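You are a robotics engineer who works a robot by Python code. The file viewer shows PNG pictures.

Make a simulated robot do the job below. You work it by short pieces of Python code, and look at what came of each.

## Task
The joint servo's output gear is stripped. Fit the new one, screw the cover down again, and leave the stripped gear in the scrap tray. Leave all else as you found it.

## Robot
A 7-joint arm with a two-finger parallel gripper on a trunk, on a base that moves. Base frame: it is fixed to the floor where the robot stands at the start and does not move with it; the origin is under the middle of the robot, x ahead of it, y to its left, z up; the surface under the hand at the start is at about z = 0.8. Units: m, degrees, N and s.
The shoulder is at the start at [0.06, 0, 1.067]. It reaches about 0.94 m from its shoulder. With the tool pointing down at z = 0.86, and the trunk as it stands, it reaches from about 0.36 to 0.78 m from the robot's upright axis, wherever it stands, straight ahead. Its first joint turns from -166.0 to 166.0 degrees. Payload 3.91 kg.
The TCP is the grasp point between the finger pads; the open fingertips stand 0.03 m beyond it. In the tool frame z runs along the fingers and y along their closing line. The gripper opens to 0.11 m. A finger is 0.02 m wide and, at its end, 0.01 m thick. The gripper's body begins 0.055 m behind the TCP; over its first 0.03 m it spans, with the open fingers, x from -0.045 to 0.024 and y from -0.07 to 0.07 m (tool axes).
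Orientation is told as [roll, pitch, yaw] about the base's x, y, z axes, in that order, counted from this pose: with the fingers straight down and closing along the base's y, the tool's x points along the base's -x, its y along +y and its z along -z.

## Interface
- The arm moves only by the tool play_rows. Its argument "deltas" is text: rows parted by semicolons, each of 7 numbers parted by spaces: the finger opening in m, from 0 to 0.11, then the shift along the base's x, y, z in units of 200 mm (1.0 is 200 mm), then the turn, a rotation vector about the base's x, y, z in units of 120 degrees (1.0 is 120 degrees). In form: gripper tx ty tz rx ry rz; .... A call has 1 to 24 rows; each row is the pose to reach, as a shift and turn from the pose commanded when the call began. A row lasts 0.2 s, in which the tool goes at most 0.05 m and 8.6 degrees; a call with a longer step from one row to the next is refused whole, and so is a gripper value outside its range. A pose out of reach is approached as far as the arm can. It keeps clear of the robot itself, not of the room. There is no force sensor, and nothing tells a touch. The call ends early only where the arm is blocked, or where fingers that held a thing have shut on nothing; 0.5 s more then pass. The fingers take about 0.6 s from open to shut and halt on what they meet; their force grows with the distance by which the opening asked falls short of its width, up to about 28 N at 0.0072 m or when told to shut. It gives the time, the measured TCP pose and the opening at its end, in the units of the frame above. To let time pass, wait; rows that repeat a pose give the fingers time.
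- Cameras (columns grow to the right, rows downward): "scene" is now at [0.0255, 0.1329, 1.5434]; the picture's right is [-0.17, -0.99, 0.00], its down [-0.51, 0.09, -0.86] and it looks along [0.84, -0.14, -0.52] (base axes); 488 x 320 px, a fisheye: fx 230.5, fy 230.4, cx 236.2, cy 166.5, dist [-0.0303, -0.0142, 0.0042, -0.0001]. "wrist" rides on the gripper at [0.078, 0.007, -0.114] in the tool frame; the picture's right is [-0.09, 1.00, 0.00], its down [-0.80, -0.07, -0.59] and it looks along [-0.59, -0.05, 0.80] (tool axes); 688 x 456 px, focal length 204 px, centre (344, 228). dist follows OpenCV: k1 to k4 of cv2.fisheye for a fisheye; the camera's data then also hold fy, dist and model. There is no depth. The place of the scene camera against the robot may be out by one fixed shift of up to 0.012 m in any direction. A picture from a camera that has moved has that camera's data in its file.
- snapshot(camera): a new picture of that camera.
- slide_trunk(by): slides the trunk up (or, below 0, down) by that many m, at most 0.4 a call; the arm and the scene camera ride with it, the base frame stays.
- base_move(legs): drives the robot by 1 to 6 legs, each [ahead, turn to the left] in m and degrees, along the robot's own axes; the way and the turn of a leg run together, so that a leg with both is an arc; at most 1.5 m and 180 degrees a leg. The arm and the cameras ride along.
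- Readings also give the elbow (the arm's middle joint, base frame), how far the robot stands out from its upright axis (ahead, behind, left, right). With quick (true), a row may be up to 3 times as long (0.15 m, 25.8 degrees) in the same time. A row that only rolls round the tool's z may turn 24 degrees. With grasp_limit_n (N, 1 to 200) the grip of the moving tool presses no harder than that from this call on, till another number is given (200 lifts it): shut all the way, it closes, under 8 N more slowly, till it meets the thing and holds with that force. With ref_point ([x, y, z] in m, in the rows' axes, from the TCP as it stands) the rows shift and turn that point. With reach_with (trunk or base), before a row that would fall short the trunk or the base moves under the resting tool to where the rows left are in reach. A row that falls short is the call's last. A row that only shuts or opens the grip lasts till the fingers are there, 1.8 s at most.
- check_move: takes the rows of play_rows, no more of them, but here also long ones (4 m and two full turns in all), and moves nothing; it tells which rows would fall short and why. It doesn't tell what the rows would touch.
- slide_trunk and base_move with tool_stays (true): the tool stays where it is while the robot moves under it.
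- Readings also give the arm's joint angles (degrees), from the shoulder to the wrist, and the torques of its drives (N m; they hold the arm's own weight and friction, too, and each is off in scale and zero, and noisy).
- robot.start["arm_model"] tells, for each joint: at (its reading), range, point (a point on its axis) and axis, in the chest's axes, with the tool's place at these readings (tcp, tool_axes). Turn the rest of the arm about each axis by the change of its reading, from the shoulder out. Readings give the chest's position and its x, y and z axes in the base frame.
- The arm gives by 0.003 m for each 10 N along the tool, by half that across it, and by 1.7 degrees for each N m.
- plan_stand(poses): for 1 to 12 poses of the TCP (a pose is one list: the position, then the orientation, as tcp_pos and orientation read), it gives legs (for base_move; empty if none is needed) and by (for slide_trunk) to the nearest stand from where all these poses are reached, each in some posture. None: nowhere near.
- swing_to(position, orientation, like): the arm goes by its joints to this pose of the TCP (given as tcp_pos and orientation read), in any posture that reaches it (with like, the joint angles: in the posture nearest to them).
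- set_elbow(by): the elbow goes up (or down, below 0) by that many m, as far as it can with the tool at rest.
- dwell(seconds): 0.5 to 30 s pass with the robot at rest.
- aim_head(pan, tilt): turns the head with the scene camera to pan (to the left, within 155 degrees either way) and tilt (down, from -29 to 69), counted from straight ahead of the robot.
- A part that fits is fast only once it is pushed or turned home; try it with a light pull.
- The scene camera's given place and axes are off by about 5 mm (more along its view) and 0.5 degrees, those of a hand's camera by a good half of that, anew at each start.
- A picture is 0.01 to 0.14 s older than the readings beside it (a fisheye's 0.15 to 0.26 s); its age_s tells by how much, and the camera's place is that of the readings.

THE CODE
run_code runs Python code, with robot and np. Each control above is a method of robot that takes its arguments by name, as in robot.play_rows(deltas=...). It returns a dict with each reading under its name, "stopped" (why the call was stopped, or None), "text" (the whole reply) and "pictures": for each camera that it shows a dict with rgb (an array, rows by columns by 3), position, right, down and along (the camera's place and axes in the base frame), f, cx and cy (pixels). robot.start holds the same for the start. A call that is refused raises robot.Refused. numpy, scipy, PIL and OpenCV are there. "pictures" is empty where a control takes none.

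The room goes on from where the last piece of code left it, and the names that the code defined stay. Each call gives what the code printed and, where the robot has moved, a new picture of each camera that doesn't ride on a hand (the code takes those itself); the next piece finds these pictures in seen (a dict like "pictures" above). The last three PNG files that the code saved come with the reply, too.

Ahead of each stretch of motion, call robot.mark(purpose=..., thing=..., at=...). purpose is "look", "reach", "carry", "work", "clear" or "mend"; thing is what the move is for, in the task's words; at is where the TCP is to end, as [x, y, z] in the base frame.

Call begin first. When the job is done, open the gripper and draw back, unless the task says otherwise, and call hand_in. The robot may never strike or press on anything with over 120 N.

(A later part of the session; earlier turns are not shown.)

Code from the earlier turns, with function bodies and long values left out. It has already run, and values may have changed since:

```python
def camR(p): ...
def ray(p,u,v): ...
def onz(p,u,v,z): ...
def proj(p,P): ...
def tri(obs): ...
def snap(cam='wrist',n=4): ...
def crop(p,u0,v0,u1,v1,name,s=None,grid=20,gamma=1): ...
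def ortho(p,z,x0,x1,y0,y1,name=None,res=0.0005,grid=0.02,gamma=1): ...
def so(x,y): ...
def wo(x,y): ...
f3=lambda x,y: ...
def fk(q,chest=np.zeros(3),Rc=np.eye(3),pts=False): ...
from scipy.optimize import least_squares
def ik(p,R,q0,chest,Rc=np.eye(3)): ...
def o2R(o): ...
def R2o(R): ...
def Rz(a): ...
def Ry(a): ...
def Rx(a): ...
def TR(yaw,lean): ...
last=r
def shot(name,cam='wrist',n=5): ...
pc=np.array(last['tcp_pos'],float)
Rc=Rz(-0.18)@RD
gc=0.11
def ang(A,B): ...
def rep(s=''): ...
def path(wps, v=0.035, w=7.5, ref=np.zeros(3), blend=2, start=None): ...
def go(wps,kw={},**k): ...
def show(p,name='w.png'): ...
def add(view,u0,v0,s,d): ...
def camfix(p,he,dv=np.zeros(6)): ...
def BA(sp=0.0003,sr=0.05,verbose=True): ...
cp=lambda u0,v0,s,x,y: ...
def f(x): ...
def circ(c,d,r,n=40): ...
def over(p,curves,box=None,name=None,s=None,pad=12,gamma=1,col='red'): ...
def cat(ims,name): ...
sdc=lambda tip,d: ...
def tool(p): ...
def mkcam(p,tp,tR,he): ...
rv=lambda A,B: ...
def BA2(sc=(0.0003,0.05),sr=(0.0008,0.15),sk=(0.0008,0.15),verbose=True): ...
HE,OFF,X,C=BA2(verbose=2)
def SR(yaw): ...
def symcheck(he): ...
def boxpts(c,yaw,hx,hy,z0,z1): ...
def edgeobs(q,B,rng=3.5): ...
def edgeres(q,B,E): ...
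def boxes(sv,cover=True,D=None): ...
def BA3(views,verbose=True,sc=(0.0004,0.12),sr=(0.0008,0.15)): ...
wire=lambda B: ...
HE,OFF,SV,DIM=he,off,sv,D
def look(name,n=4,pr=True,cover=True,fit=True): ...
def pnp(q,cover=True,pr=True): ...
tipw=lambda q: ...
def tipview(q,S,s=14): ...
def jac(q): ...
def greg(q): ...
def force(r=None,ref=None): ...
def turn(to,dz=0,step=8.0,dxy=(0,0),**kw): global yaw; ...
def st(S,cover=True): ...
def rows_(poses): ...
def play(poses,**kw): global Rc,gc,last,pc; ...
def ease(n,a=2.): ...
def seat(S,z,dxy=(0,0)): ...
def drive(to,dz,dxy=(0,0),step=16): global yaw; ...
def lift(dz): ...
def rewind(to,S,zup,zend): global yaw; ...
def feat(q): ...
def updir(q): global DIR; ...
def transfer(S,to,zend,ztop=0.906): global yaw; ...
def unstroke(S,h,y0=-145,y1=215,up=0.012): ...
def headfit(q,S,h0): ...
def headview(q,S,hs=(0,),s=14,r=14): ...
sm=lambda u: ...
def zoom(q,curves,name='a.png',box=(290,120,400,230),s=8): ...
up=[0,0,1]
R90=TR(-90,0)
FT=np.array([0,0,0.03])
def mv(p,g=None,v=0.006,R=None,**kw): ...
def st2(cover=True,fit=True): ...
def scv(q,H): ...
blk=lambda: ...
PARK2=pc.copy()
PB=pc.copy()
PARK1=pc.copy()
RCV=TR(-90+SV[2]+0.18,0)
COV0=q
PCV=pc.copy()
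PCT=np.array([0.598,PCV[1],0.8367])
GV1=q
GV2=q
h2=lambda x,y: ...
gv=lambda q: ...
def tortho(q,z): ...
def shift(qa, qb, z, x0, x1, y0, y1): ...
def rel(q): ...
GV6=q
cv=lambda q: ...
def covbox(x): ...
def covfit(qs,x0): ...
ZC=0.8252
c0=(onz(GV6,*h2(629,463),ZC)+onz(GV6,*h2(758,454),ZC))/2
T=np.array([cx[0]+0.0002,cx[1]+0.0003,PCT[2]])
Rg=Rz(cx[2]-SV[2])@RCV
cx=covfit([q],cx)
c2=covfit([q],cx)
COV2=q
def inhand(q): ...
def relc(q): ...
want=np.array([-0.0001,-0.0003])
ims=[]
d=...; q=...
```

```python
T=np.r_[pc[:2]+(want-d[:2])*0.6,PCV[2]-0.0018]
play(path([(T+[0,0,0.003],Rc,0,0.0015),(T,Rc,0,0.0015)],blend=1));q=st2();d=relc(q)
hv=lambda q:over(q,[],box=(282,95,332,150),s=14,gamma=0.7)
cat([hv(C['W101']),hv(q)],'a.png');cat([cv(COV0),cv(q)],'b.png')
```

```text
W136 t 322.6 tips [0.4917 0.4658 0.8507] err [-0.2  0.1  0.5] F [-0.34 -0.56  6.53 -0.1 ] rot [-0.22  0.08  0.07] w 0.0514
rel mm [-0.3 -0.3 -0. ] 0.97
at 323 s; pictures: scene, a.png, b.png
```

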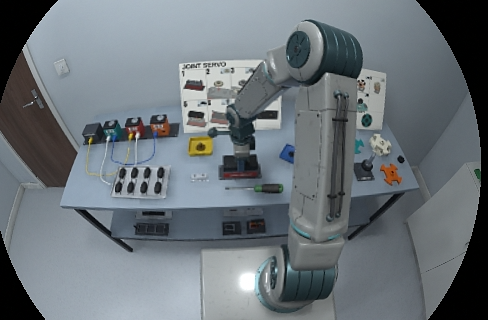

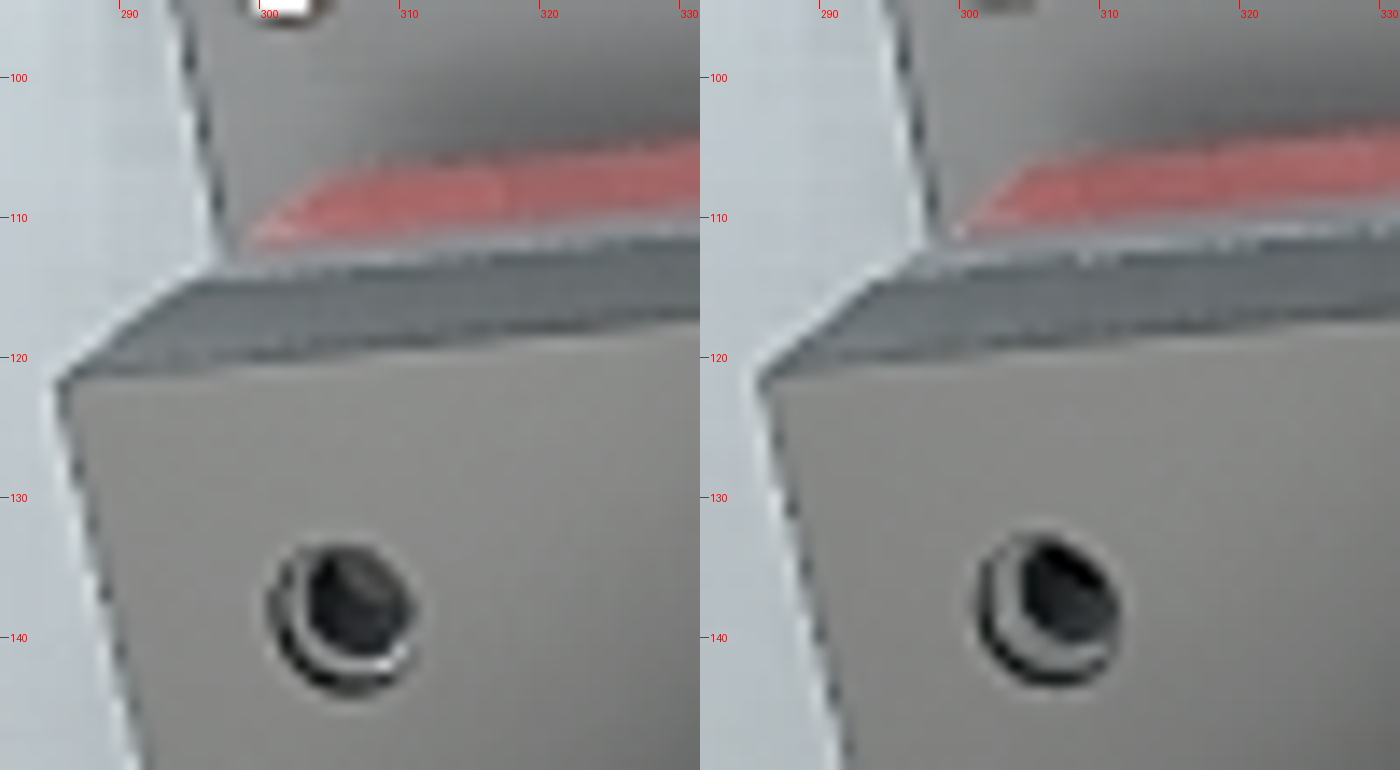

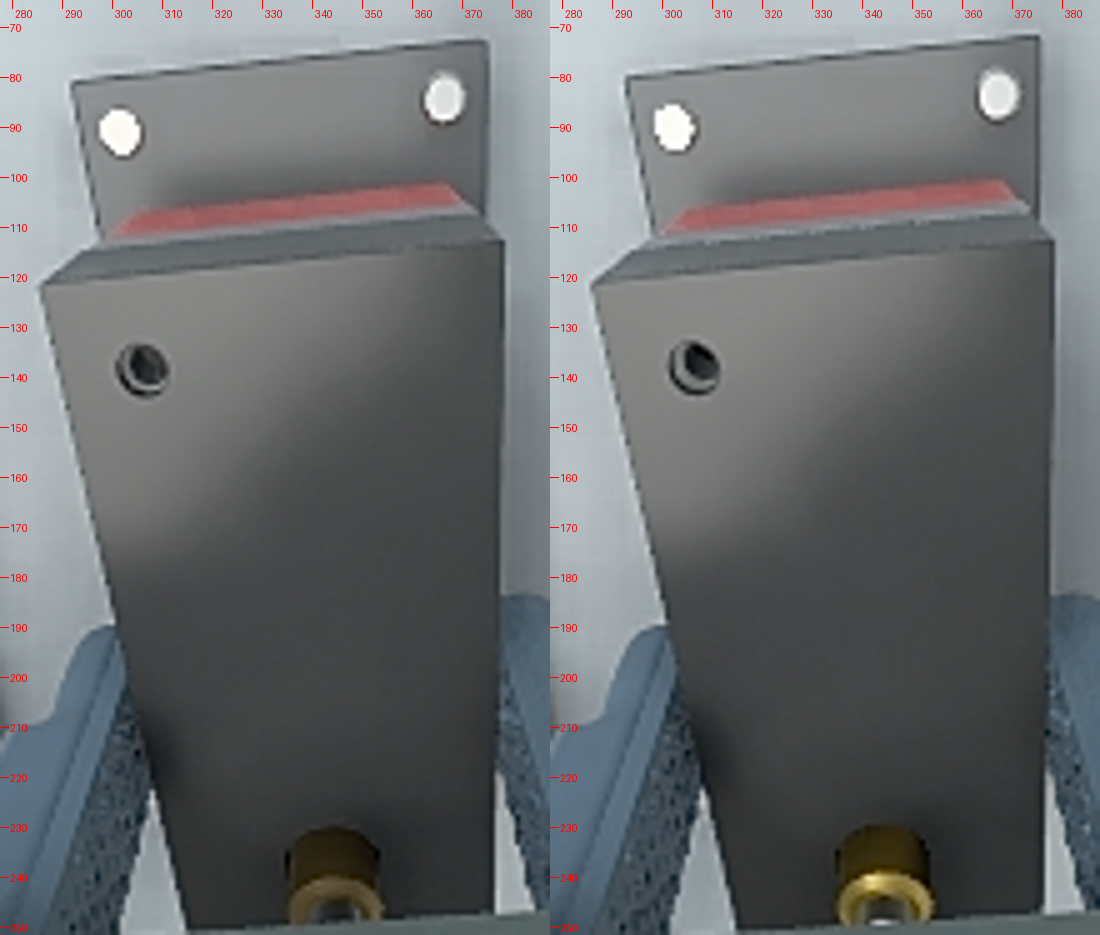

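```python
robot.mark(purpose='clear',thing='cover',at=list(pc+[0,0,0.04]))
p1=pc+[0.0002,0.0002,0.0016];R1=Rz(-0.08)@Rc
play([(p1,R1,0),(p1,R1,0.066)]);q=st2();COV3=q;cat([hv(C['W101']),hv(q)],'a.png')
H=X['h1'];T=np.array([PARK1[0]+0.0005,PARK1[1]-0.0002,0.8483])
robot.mark(purpose='reach',thing='cover screw in the block',at=list(T))
play(path([(pc+[0,0.002,0.036],R1,0.066,0.018),([0.476,0.575,0.918],R90,0.03,0.03),(T+[0,-0.001,0.04],R90,0.02,0.022),(T+[0,0,0.009],R90,0.02,0.011)]))
q=st2();show(q)
print(tri([(C['W112'],*h2(311,396)),(C['W93'],319.3,14.8),(C['W92'],341.3,199.8)]),tri([(C['W112'],*h2(358,457)),(C['W100'],341.2,200.2)]))
cat([zoom(q,[circ(X[k]+[0,0,0.004],up,0.0042) for k in ('h1','h2')]+[circ(q['tp']+q['tR']@FT,up,0.001)],None,(318,140,362,225),11),over(C['W112'],[circ(X[k]+[0,0,0.004],up,0.0042) for k in ('h1','h2')]+[blk()],s=11)],'b.png')
```

```text
W137 t 323.5 tips [0.4919 0.4659 0.8503] err [-0.3 -0.  -1.5] F [ 0.48  0.15 -1.58 -0.01] rot [-0.23  0.09  0.19] w 0.0653
W138 t 326.4 tips [0.4705 0.6029 0.8274] err [-1.6  0.3  0.1] F [ 0.03  0.19 -0.19 -0.  ] rot [-0.21 -0.03 -0.02] w 0.0191
(array([0.4704, 0.632 , 0.8209]), [array([0.6, 0.3]), array([-0.6, -0.6]), array([0.2, 0. ])]) (array([0.4728, 0.6031, 0.8221]), [array([0. , 0.1]), array([-0. , -0.1])])
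at 326 s; pictures: scene, a.png, w.png, b.png
```

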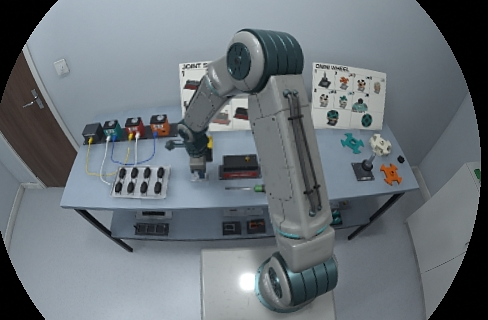

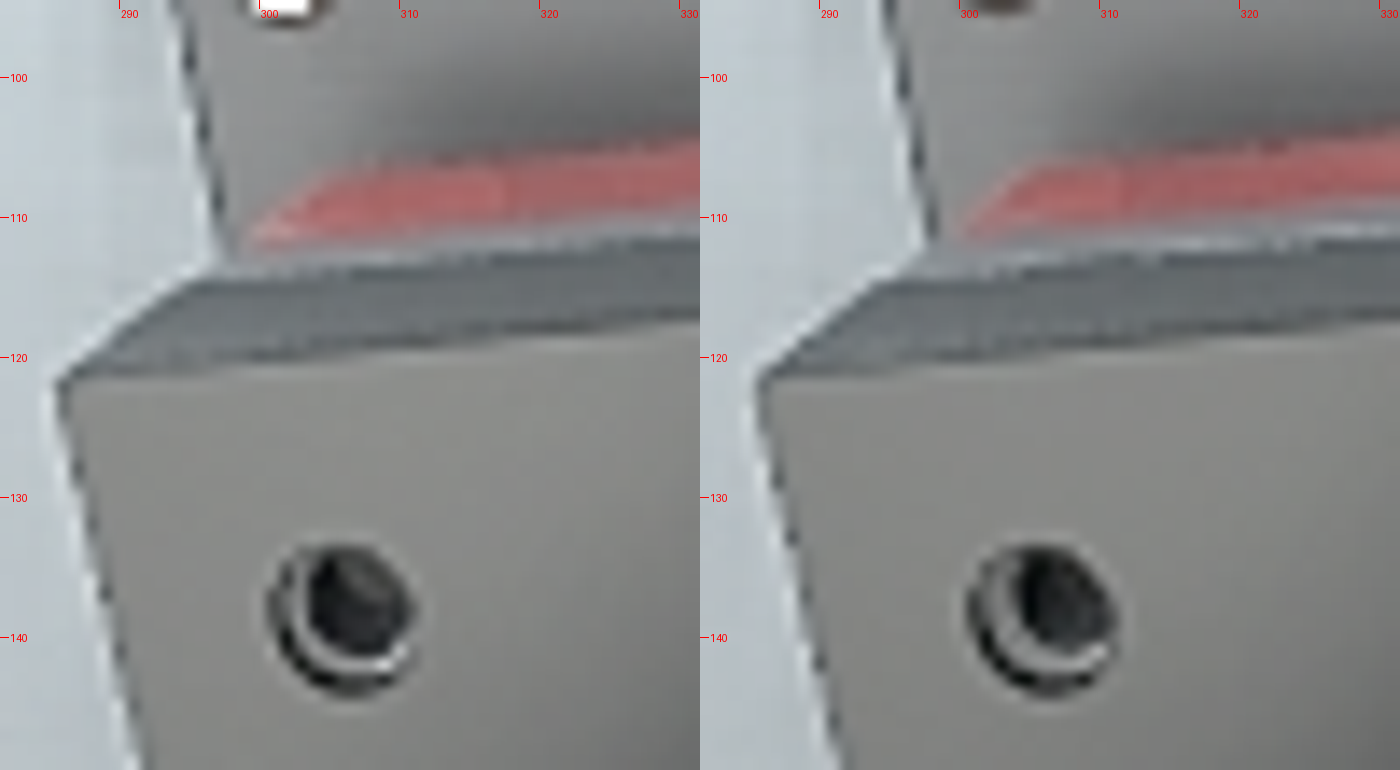

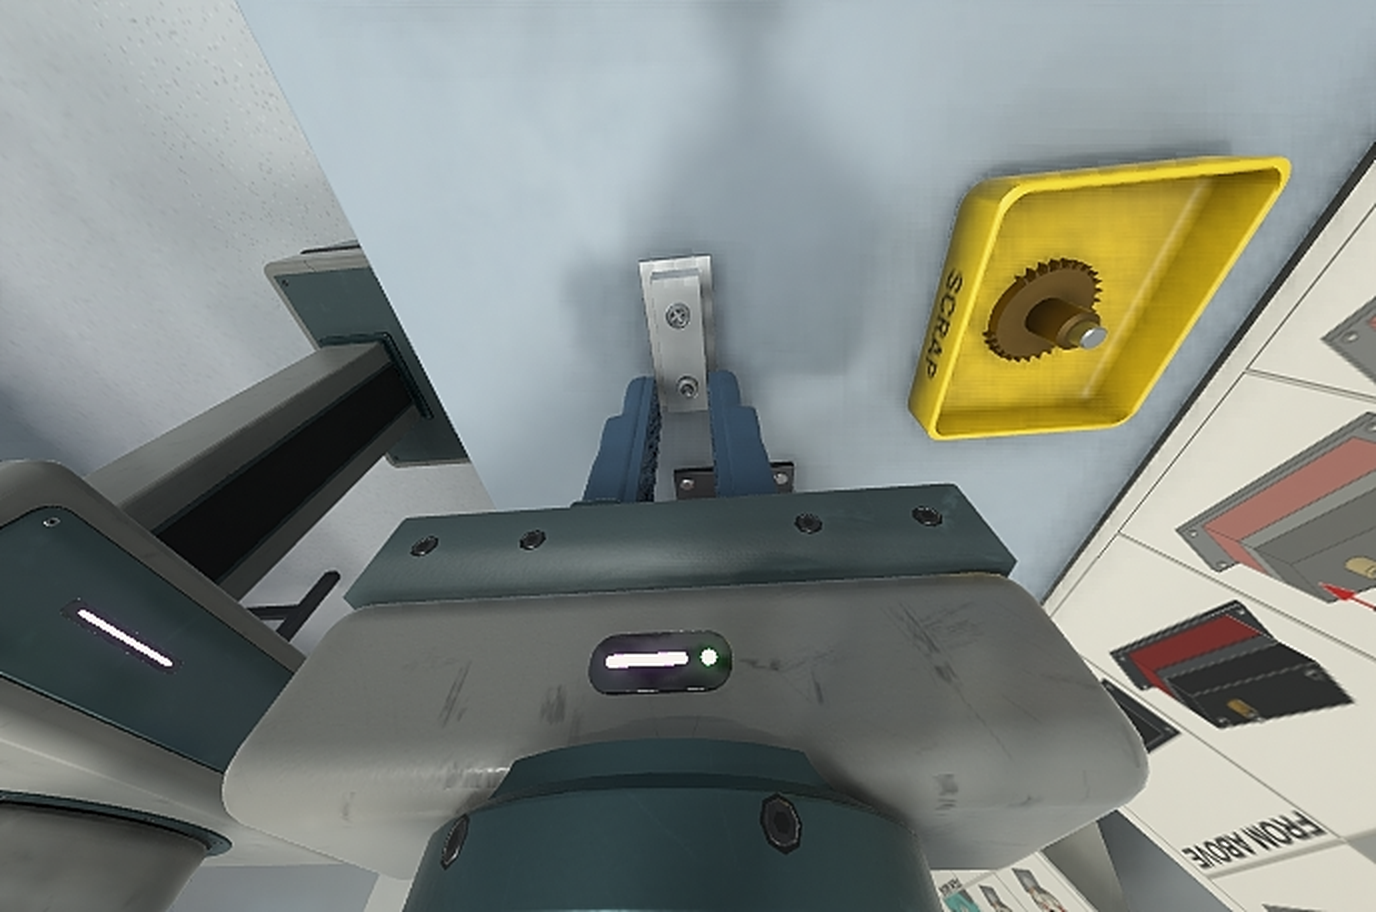

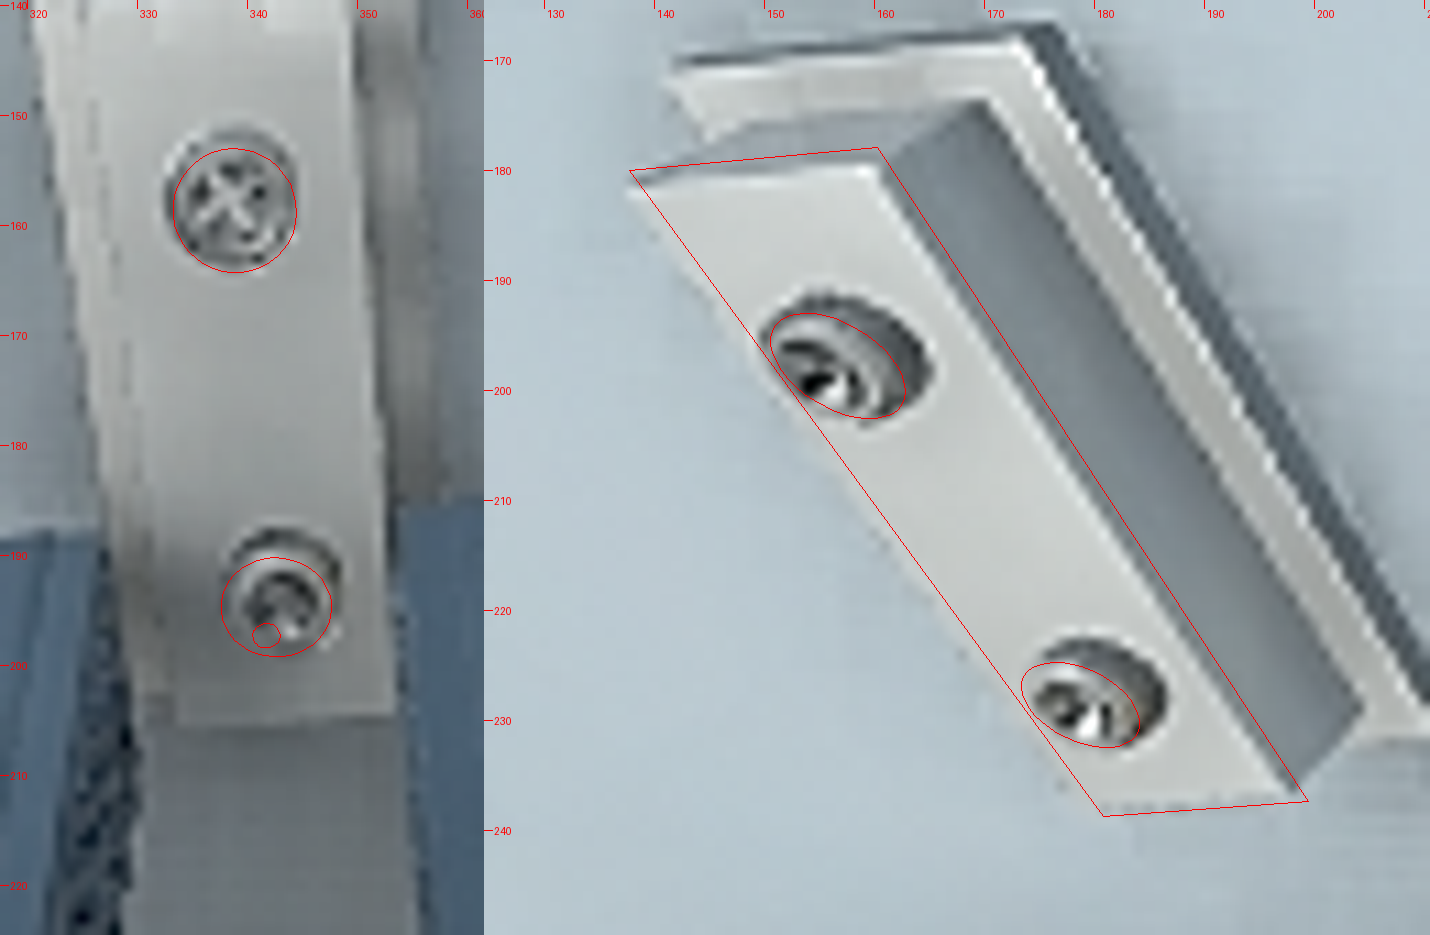

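```python
mv([pc[0]+0.0007,pc[1]-0.0005,0.8477],0.014,v=0.004);q=st2(fit=False);ims=[scv(q,H)]
if q['F'][2]>3: mv(pc+[0,0,0.0003*(q['F'][2]-1)],v=0.002)
cat(ims,'a.png')
```

```text
W139 t 327.5 tips [0.4714 0.6017 0.8175] err [-1.3 -0.3 -0.2] F [-0.54  0.05  1.13 -0.02] rot [-0.29  0.03 -0.02] w 0.015
at 327 s; pictures: scene, a.png
```

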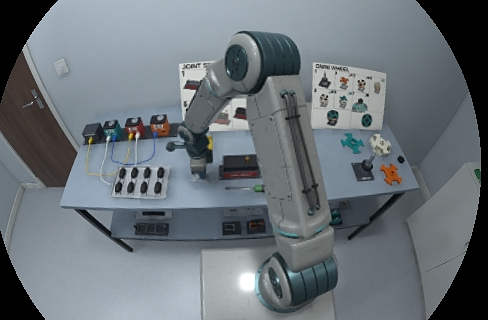

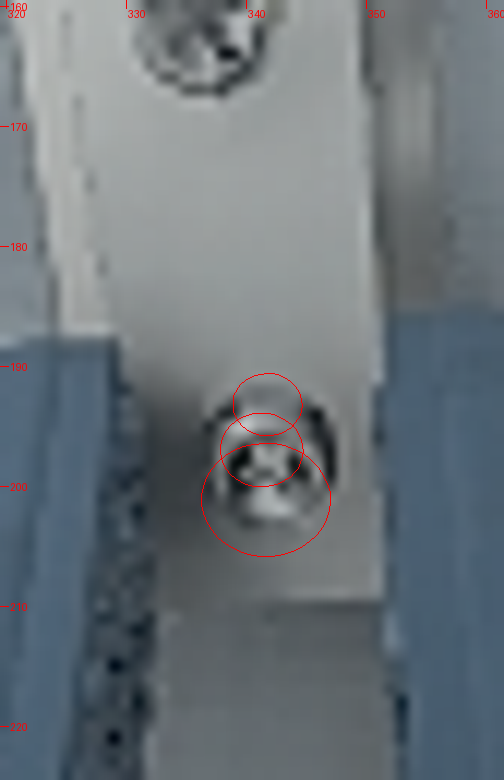

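```python
mv(pc+[0,0.0003,-0.0011],v=0.002);q=st2(fit=False);ims=[scv(q,H)]
dz=0.0003*(q['F'][2]-1) if q['F'][2]>2.2 else 0
play([(pc+[0,0,dz],Rc,gc)]*(dz>0)+[(pc+[0,0,dz],Rc,0)],grasp_limit_n=10);q=st2(fit=False);ims.append(scv(q,H));GB=q
assert last['width']>0.006
robot.mark(purpose='carry',thing='cover screw to the left hole',at=list(PB))
mv(pc+[0,0,0.014],v=0.0035);q=st2(fit=False);ims.append(scv(q,H))
cat(ims,'a.png')
```

```text
W140 t 327.9 tips [0.471  0.6017 0.816 ] err [-1.7 -0.7 -0.6] F [-0.85  0.12  1.47  0.02] rot [-0.23  0.12 -0.04] w 0.015
W141 t 328.8 tips [0.4715 0.6023 0.8165] err [-1.3 -0.1 -0.1] F [-0.77 -0.07  1.3  -0.01] rot [0.1  0.02 0.03] w 0.0078
W142 t 330.4 tips [0.473  0.6029 0.8303] err [ 0.2  0.6 -0.3] F [ 0.14  0.03 -0.28 -0.02] rot [0.04 0.04 0.03] w 0.0078
at 330 s; pictures: scene, a.png
```

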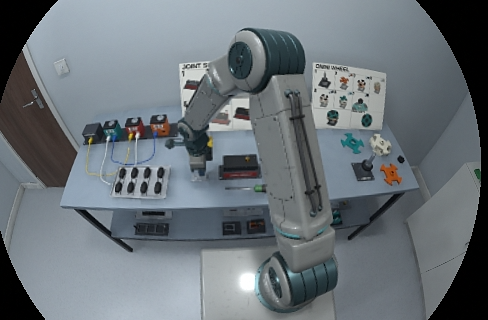

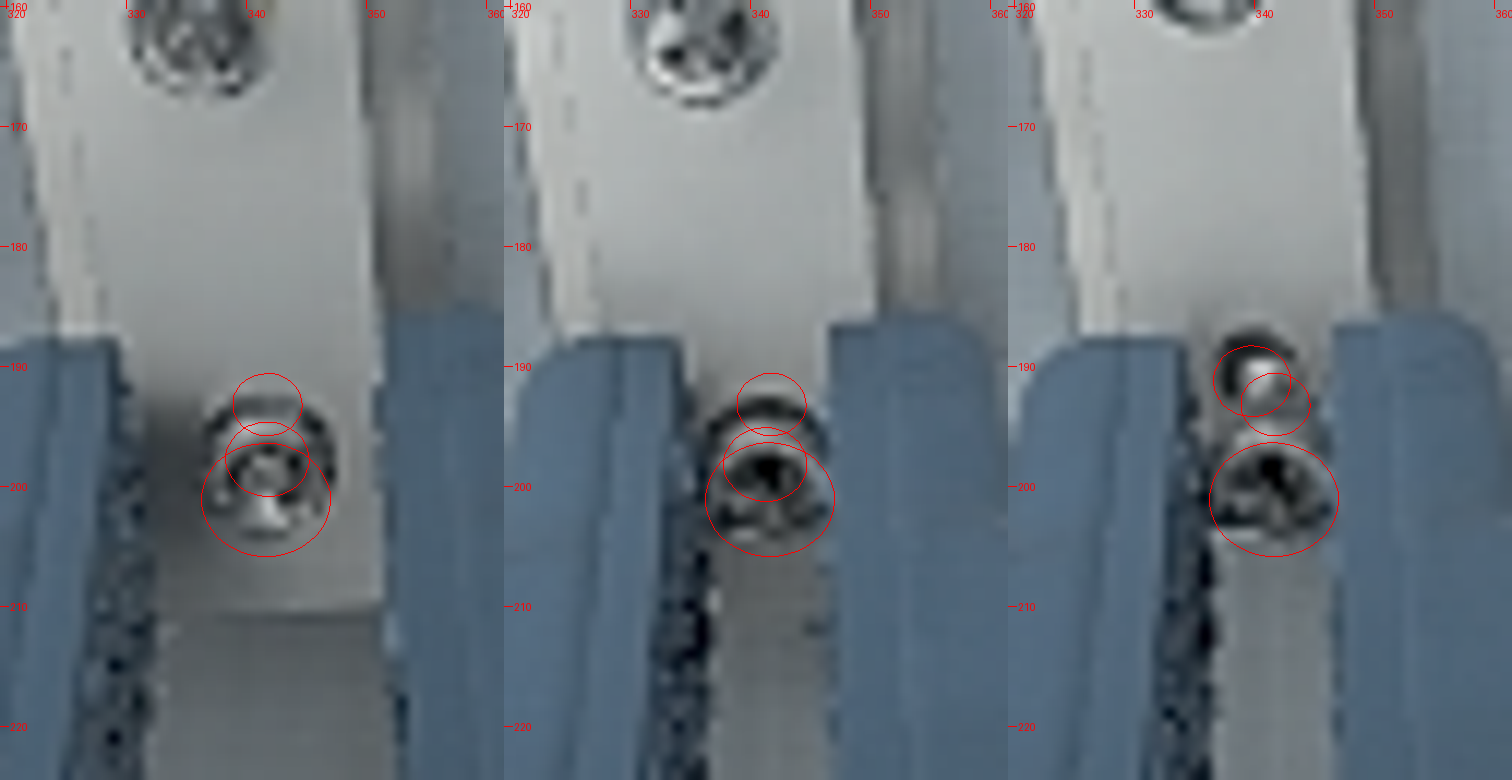

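```python
HEAD=np.array([0,0,0.026]);END=HEAD+[0,0,0.0135]
S=X['sB'];HB=np.array([S[0]-0.0002,S[1]-0.0001,0.8705]);T=np.array([HB[0]+0.0002,HB[1]+0.0003,0.9135])
play(path([(pc+[0,-0.004,0.05],R90,0,0.02),([0.474,0.57,0.927],R90,0,0.022),(T+[0,0.002,0.013],R90,0,0.02),(T,R90,0,0.006)]))
q=st2();assert last['width']>0.006
endw=lambda q:q['tp']+q['tR']@END
print((endw(q)-HB)*1000);cat([scv(q,HB),over(q,[],box=(326,178,356,210),s=24,gamma=0.6)],'a.png')
```

```text
W143 t 333.0 tips [0.476  0.5168 0.8822] err [ 0.6 -0.4 -1.3] F [-0.19  0.14  1.25 -0.01] rot [0.11 0.12 0.05] w 0.0078
[ 0.7773 -0.0665  2.2157]
at 333 s; pictures: scene, a.png
```

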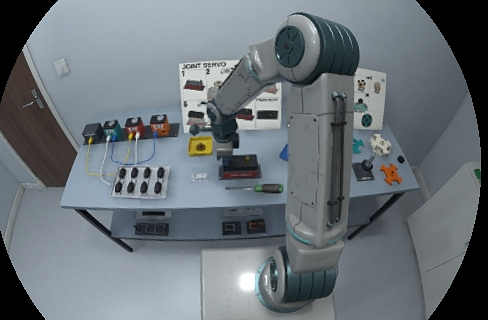

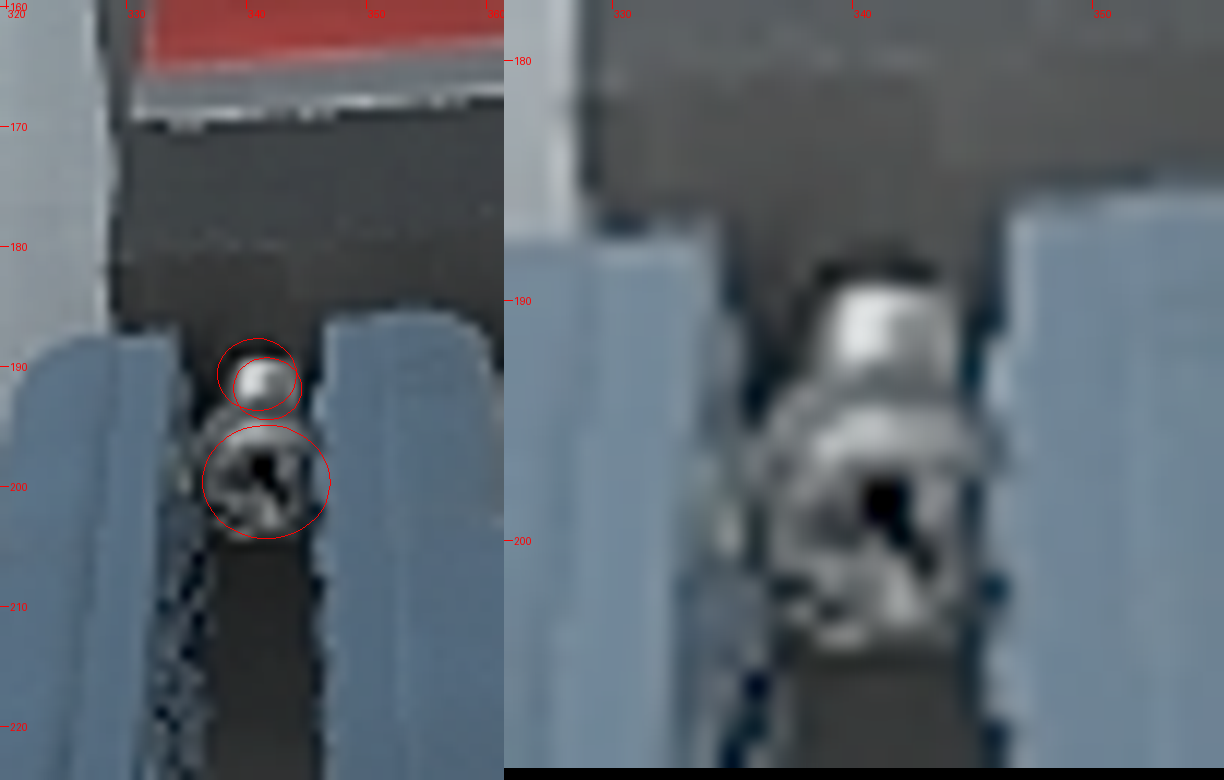

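```python
def feed(HB,q):
    ims=[];e=endw(q)-HB
    for zt,k in ((-0.0008,0.7),(-0.0036,0.4),(-0.0066,0.3)):
        p1=pc+np.r_[-e[:2]*k,zt-e[2]]
        play(path([(np.r_[p1[:2],pc[2]-0.0006],Rc,0,0.001),(p1,Rc,0,0.0014)],blend=1));q=st2();e=endw(q)-HB;print('end',(e*1000).round(1));ims.append(scv(q,HB))
        if q['F'][2]>2.6: break
    cat(ims,'a.png');return q
robot.mark(purpose='work',thing='left cover screw',at=list(PB+[0,0,0.002]))
q=feed(HB,q)
```

```text
W144 t 333.9 tips [0.475  0.5173 0.8807] err [0.1 0.1 0.2] F [-0.72  0.27  1.62  0.02] rot [0.08 0.16 0.05] w 0.0078
end [-0.2  0.4  0.7]
W145 t 335.1 tips [0.4759 0.5166 0.8756] err [ 0.9 -0.5 -0.6] F [1.41 0.43 1.75 0.02] rot [ 0.11 -0.02  0.04] w 0.0078
end [ 0.7 -0.3 -4.4]
W146 t 335.8 tips [0.4763 0.5167 0.8748] err [ 1.5 -0.5  0.7] F [ 3.58  0.36  1.34 -0.02] rot [ 0.17 -0.16  0.  ] w 0.0077
end [ 1.1 -0.2 -5.2]
at 336 s; pictures: scene, a.png
```

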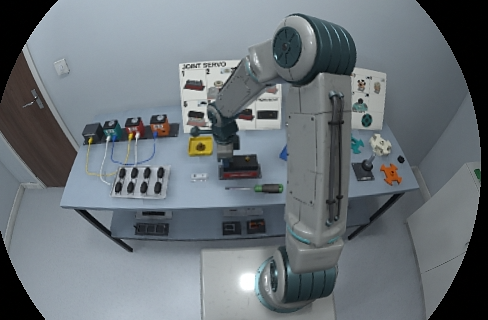

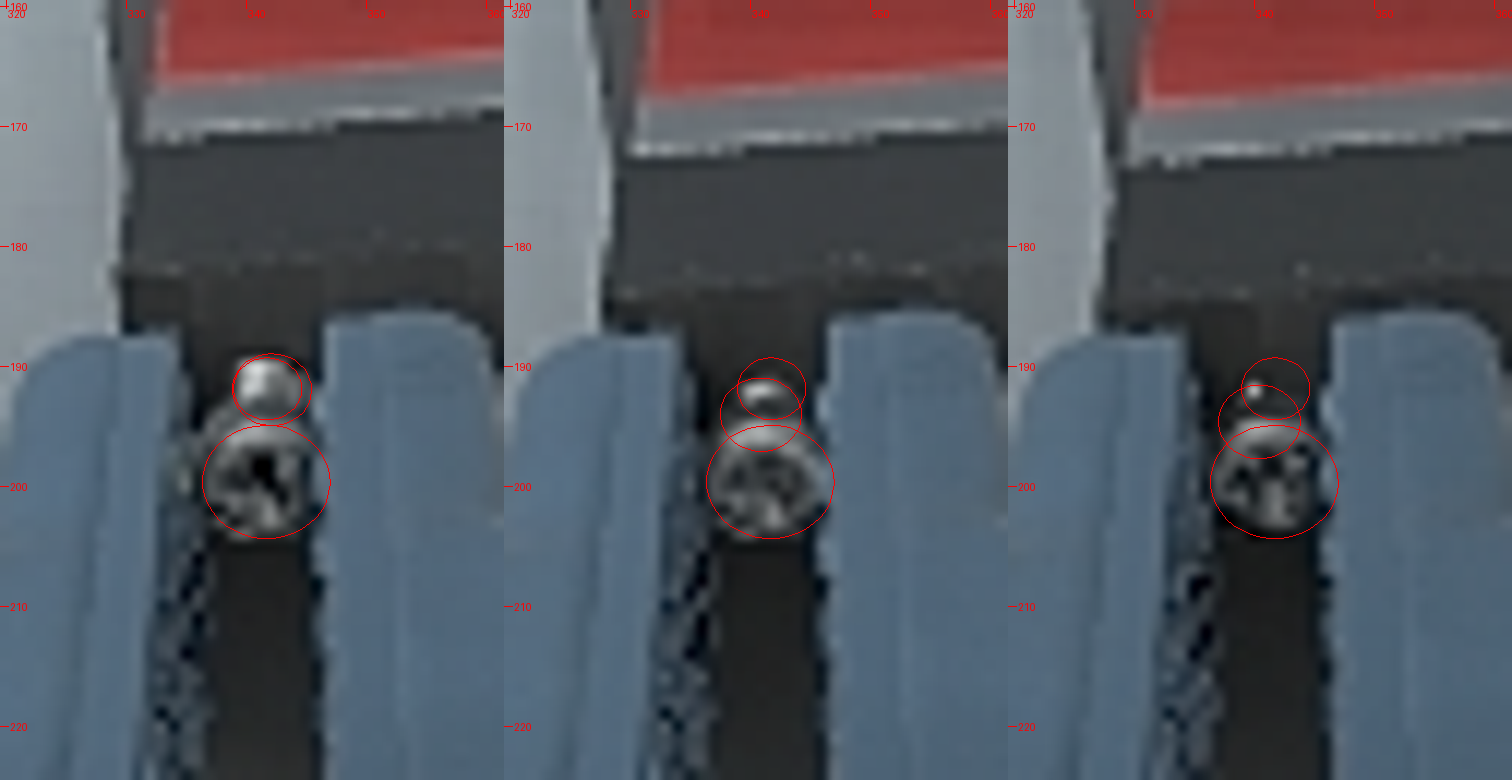

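```python
robot.mark(purpose='clear',thing='left cover screw',at=list(pc))
play([(pc+[0.0004,0,0],Rc,0.02)]);q=st2()
sv_=lambda q,S:zoom(q,[circ(S+[0,0,0.004],up,0.0042)],None,(322,165,358,212),18)
cat([sv_(q,S),sv_(C['W94'],S)],'a.png');print(headfit(q,S,0),headfit(C['W94'],S,0),headfit(C['W93'],S,0))
```

```text
W147 t 336.4 tips [0.475  0.5167 0.8736] err [-0.2 -0.5 -0.4] F [ 0.26 -0.03  0.01 -0.01] rot [ 0.1  -0.04  0.04] w 0.0203
(np.float64(4.0), 141) (np.float64(4.3), 153) (np.float64(3.7), 98)
at 336 s; pictures: scene, a.png
```

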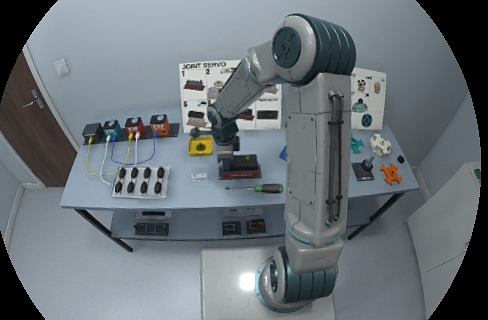

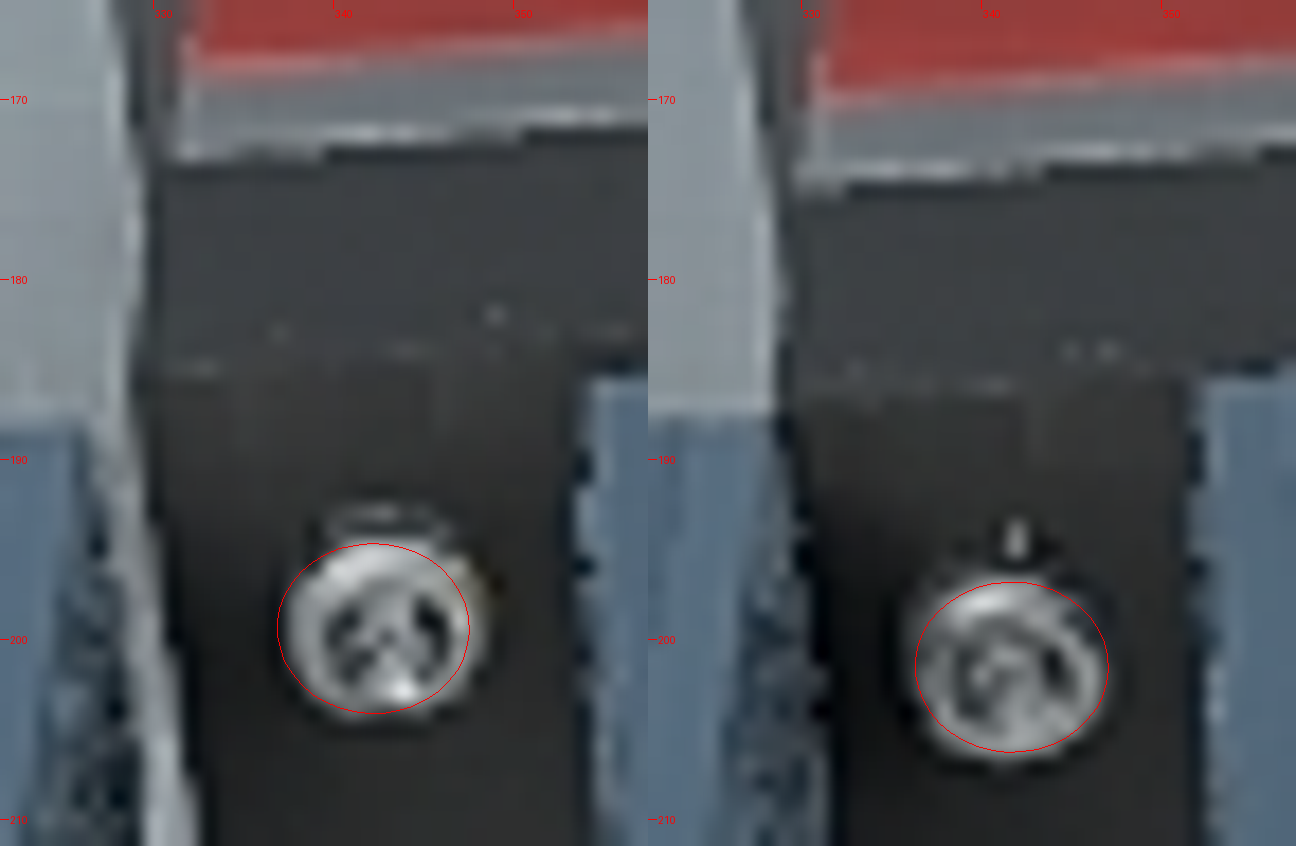

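```python
H=X['h2'];T=np.array([PARK2[0]-0.0003,PARK2[1]-0.0001,0.8466])
robot.mark(purpose='reach',thing='cover screw in the block',at=list(T))
play(path([(pc+[0,0.001,0.018],R90,0.02,0.012),([0.473,0.59,0.918],R90,0.02,0.03),(T+[0,-0.002,0.042],R90,0.02,0.022),(T+[0,0,0.011],R90,0.019,0.011)]))
q=st2(fit=False)
zoom(q,[circ(H+[0,0,0.004],up,0.0042),circ(q['tp']+q['tR']@FT,up,0.001)],'a.png',(318,160,362,225),12)
```

```text
W148 t 338.9 tips [0.4714 0.6322 0.8266] err [-0.2 -0.1 -1. ] F [-0.9   0.19  1.37  0.03] rot [ 0.01 -0.09  0.01] w 0.0203
a.png (318, 160, 362, 225) 12
at 339 s; pictures: scene, a.png
```

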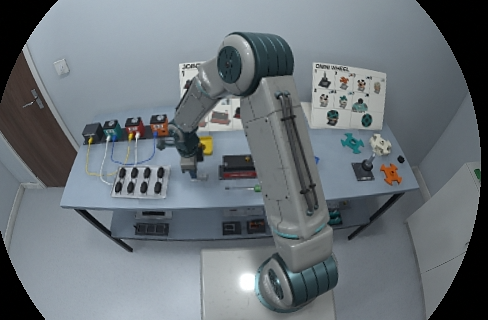

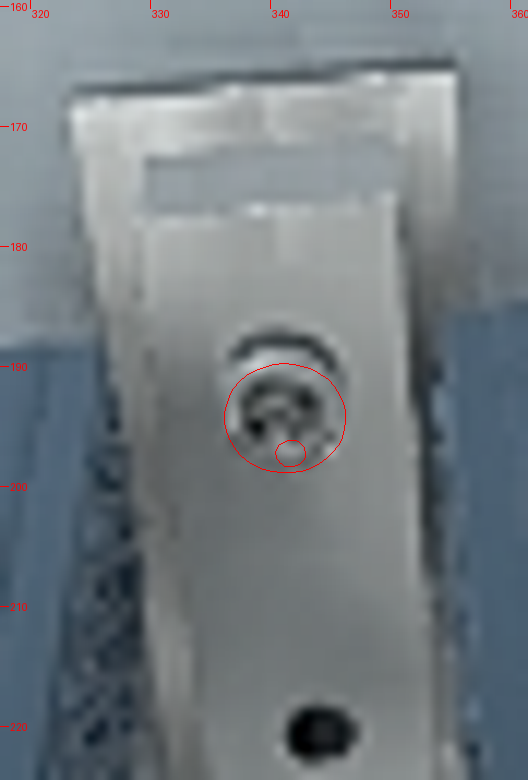

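```python
mv(T+[-0.0004,0,-0.0002],0.015,v=0.004);q=st2(fit=False);ims=[scv(q,H)]
dz=0.0003*(q['F'][2]-1) if q['F'][2]>2.4 else 0
play([(pc+[0,0,dz],Rc,gc)]*int(dz>0)+[(pc+[0,0,dz],Rc,0)]);q=st2(fit=False);ims.append(scv(q,H))
assert last['width']>0.006
S=X['sA'];HA=np.array([S[0],S[1]-0.0001,0.8705]);T=np.array([HA[0]+0.0002,HA[1]+0.0004,0.9135])
robot.mark(purpose='carry',thing='cover screw to the right hole',at=list(T))
play(path([(pc+[0,0,0.013],R90,0,0.004),(pc+[0,-0.008,0.06],R90,0,0.02),([0.485,0.57,0.938],R90,0,0.03),(T+[0,0.004,0.027],R90,0,0.035),(T+[0,0,0.016],R90,0,0.01),(T,R90,0,0.007)]))
q=st2();assert last['width']>0.006
print((endw(q)-HA)*1000);ims.append(scv(q,HA));cat(ims,'a.png')
B=X['sB'];cat([over(q,[],box=(326,178,356,210),s=20,gamma=0.6),ortho(q,B[2]+0.003,B[0]-.012,B[0]+.012,B[1]-.012,B[1]+.012,res=0.00004,grid=0.005)],'b.png')
```

```text
W149 t 340.2 tips [0.4714 0.6322 0.816 ] err [ 0.2 -0.1 -0.4] F [-0.01 -0.24  1.74 -0.  ] rot [-0.07 -0.   -0.01] w 0.0137
W150 t 341.4 tips [0.4713 0.6326 0.816 ] err [ 0.1  0.3 -0.4] F [-0.26  0.09  0.66  0.  ] rot [-0.07  0.01  0.  ] w 0.0081
W151 t 345.5 tips [0.5086 0.4167 0.8831] err [ 0.6 -0.6 -0.4] F [-0.46  0.45  1.57  0.03] rot [-0.17  0.09 -0.07] w 0.0081
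[ 0.768  -0.2538  3.0875]
at 346 s; pictures: scene, a.png, b.png
```

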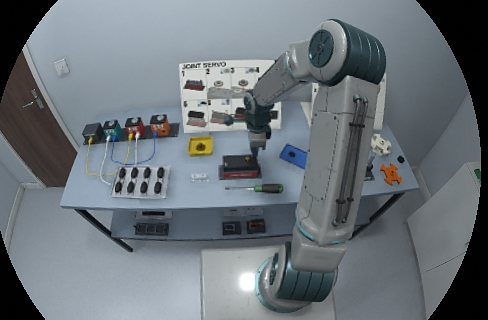

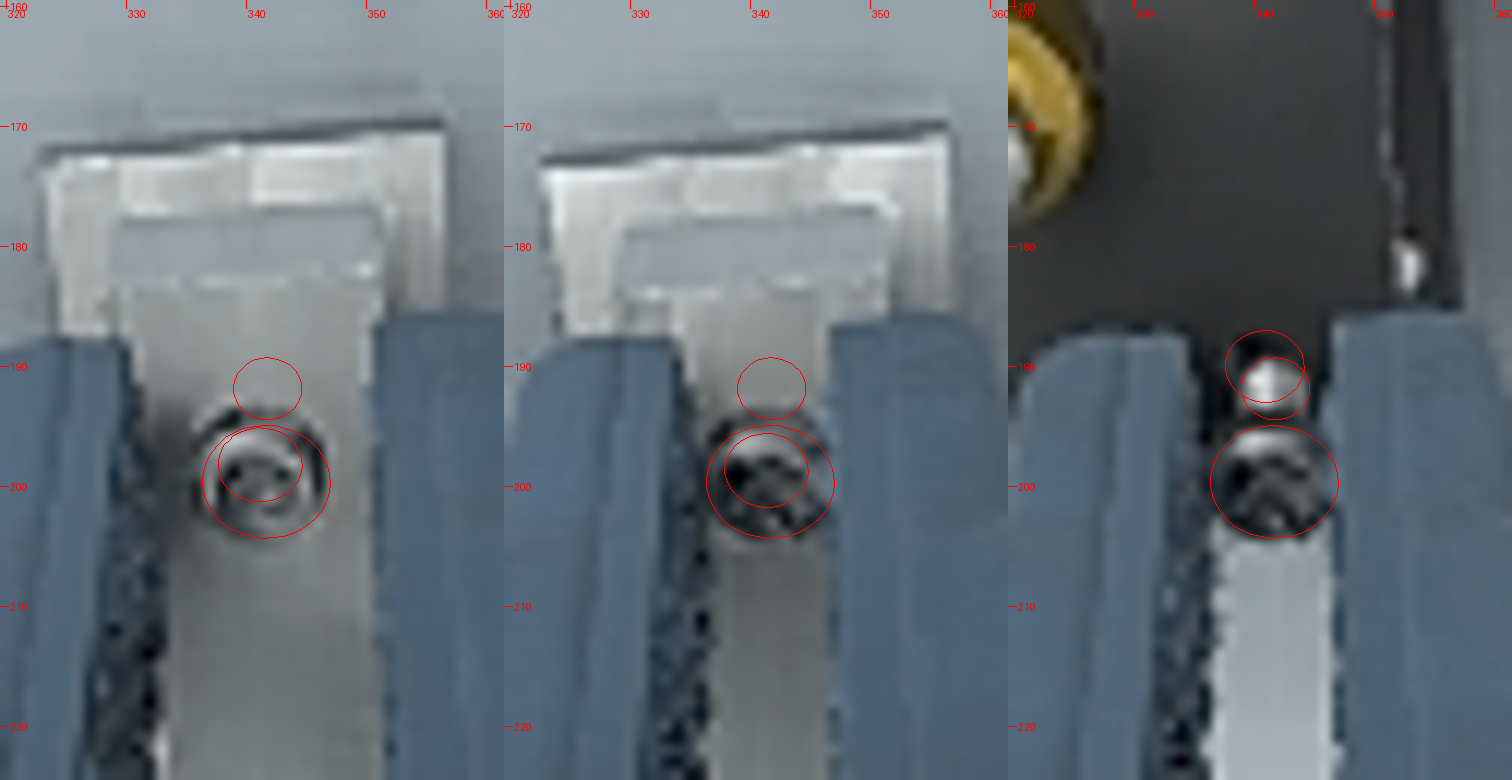

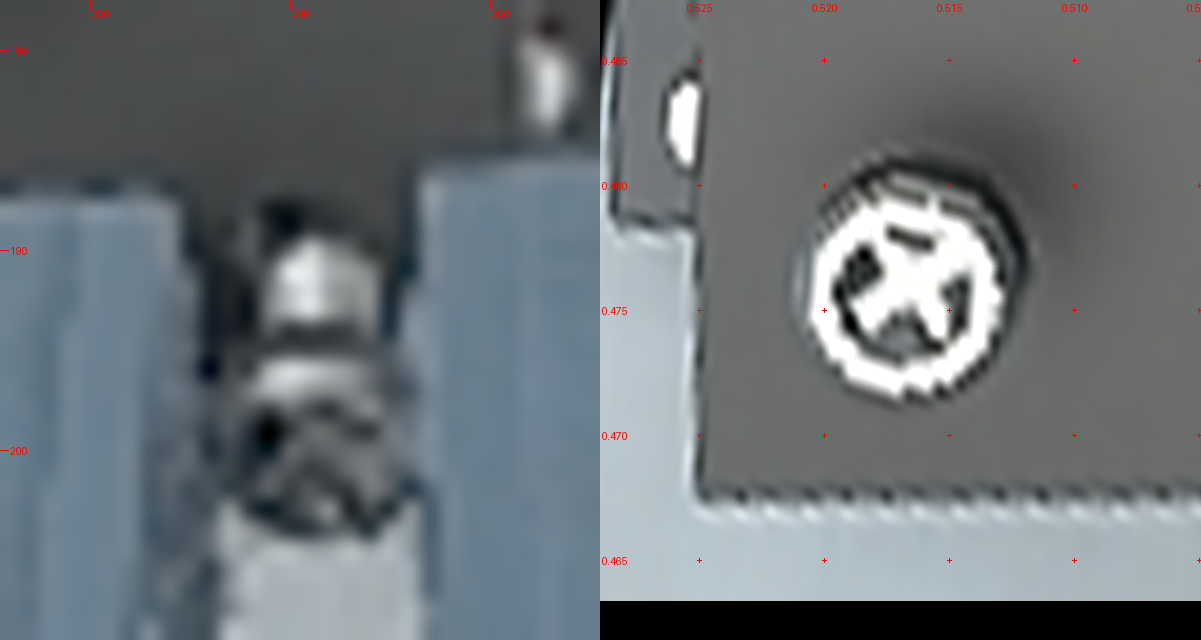

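```python
robot.mark(purpose='work',thing='right cover screw',at=list(T-[0,0,0.009]))
q=feed(HA,q)
```

```text
W152 t 346.5 tips [0.508  0.4169 0.879 ] err [ 0.5 -0.6 -0.6] F [-0.64  0.41  1.67  0.01] rot [-0.11  0.07 -0.09] w 0.0081
end [ 0.1 -0.  -1. ]
W153 t 347.2 tips [0.5073 0.4171 0.8776] err [-0.2 -0.4  0.6] F [-0.57  0.09  3.17  0.  ] rot [-0.17  0.02 -0.05] w 0.0081
end [-0.6  0.1 -2.4]
at 347 s; pictures: scene, a.png
```

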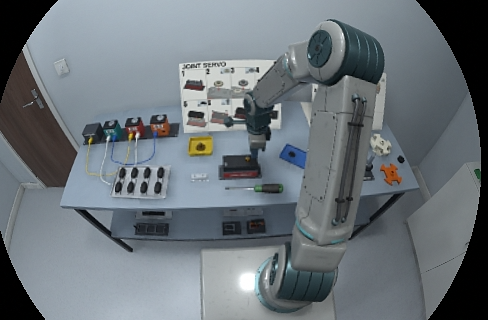

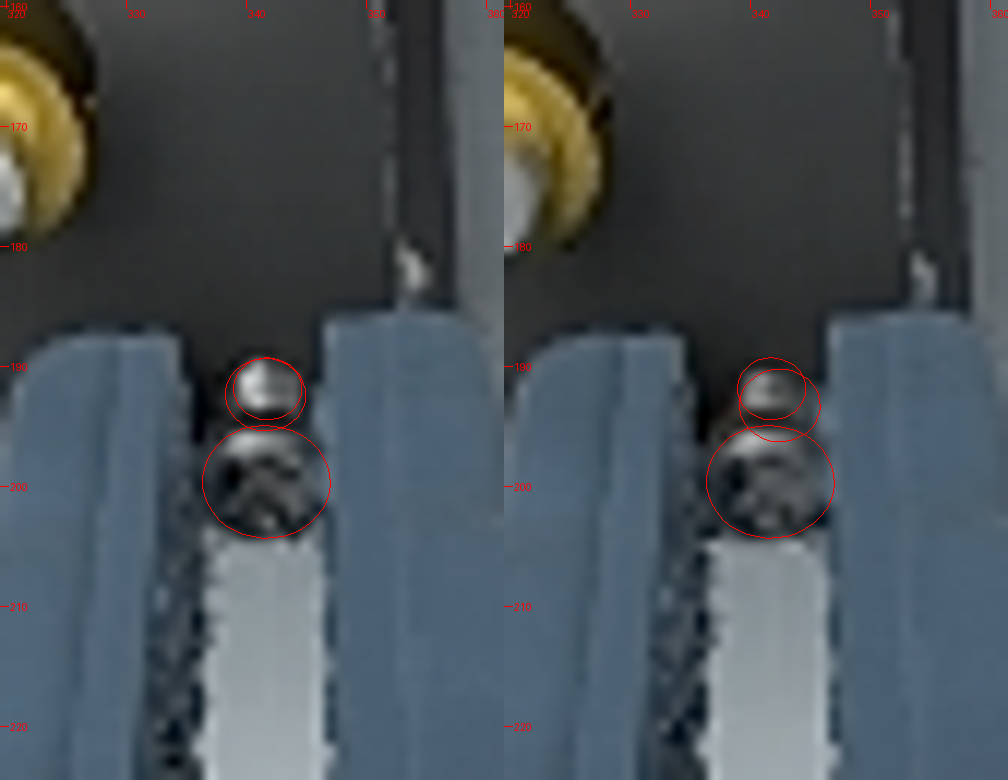

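```python
play([(pc+[0.0004,0,0.0005],Rc,0),(pc+[0.0008,-0.0001,0.0004],Rc,0),(pc+[0.0008,-0.0001,-0.0006],Rc,0)]);q=st2();e=endw(q)-HA;print(e*1000);ims=[scv(q,HA)]
if q['F'][2]<2.6:
    mv(pc+np.r_[-e[:2]*0.3,-0.006-e[2]],v=0.0014);q=st2();e=endw(q)-HA;print(e*1000);ims.append(scv(q,HA))
cat(ims,'a.png')
```

```text
W154 t 348.2 tips [0.5085 0.4171 0.8755] err [ 0.2 -0.3 -0.9] F [-0.46  0.47  1.48  0.04] rot [-0.09  0.04 -0.13] w 0.0081
[ 0.6522  0.1349 -4.5311]
W155 t 348.9 tips [0.5083 0.4171 0.8746] err [ 0.3 -0.2 -0.4] F [1.02 0.29 0.72 0.05] rot [-0.14 -0.06 -0.1 ] w 0.0081
[ 0.4989  0.2041 -5.4442]
at 349 s; pictures: scene, a.png
```

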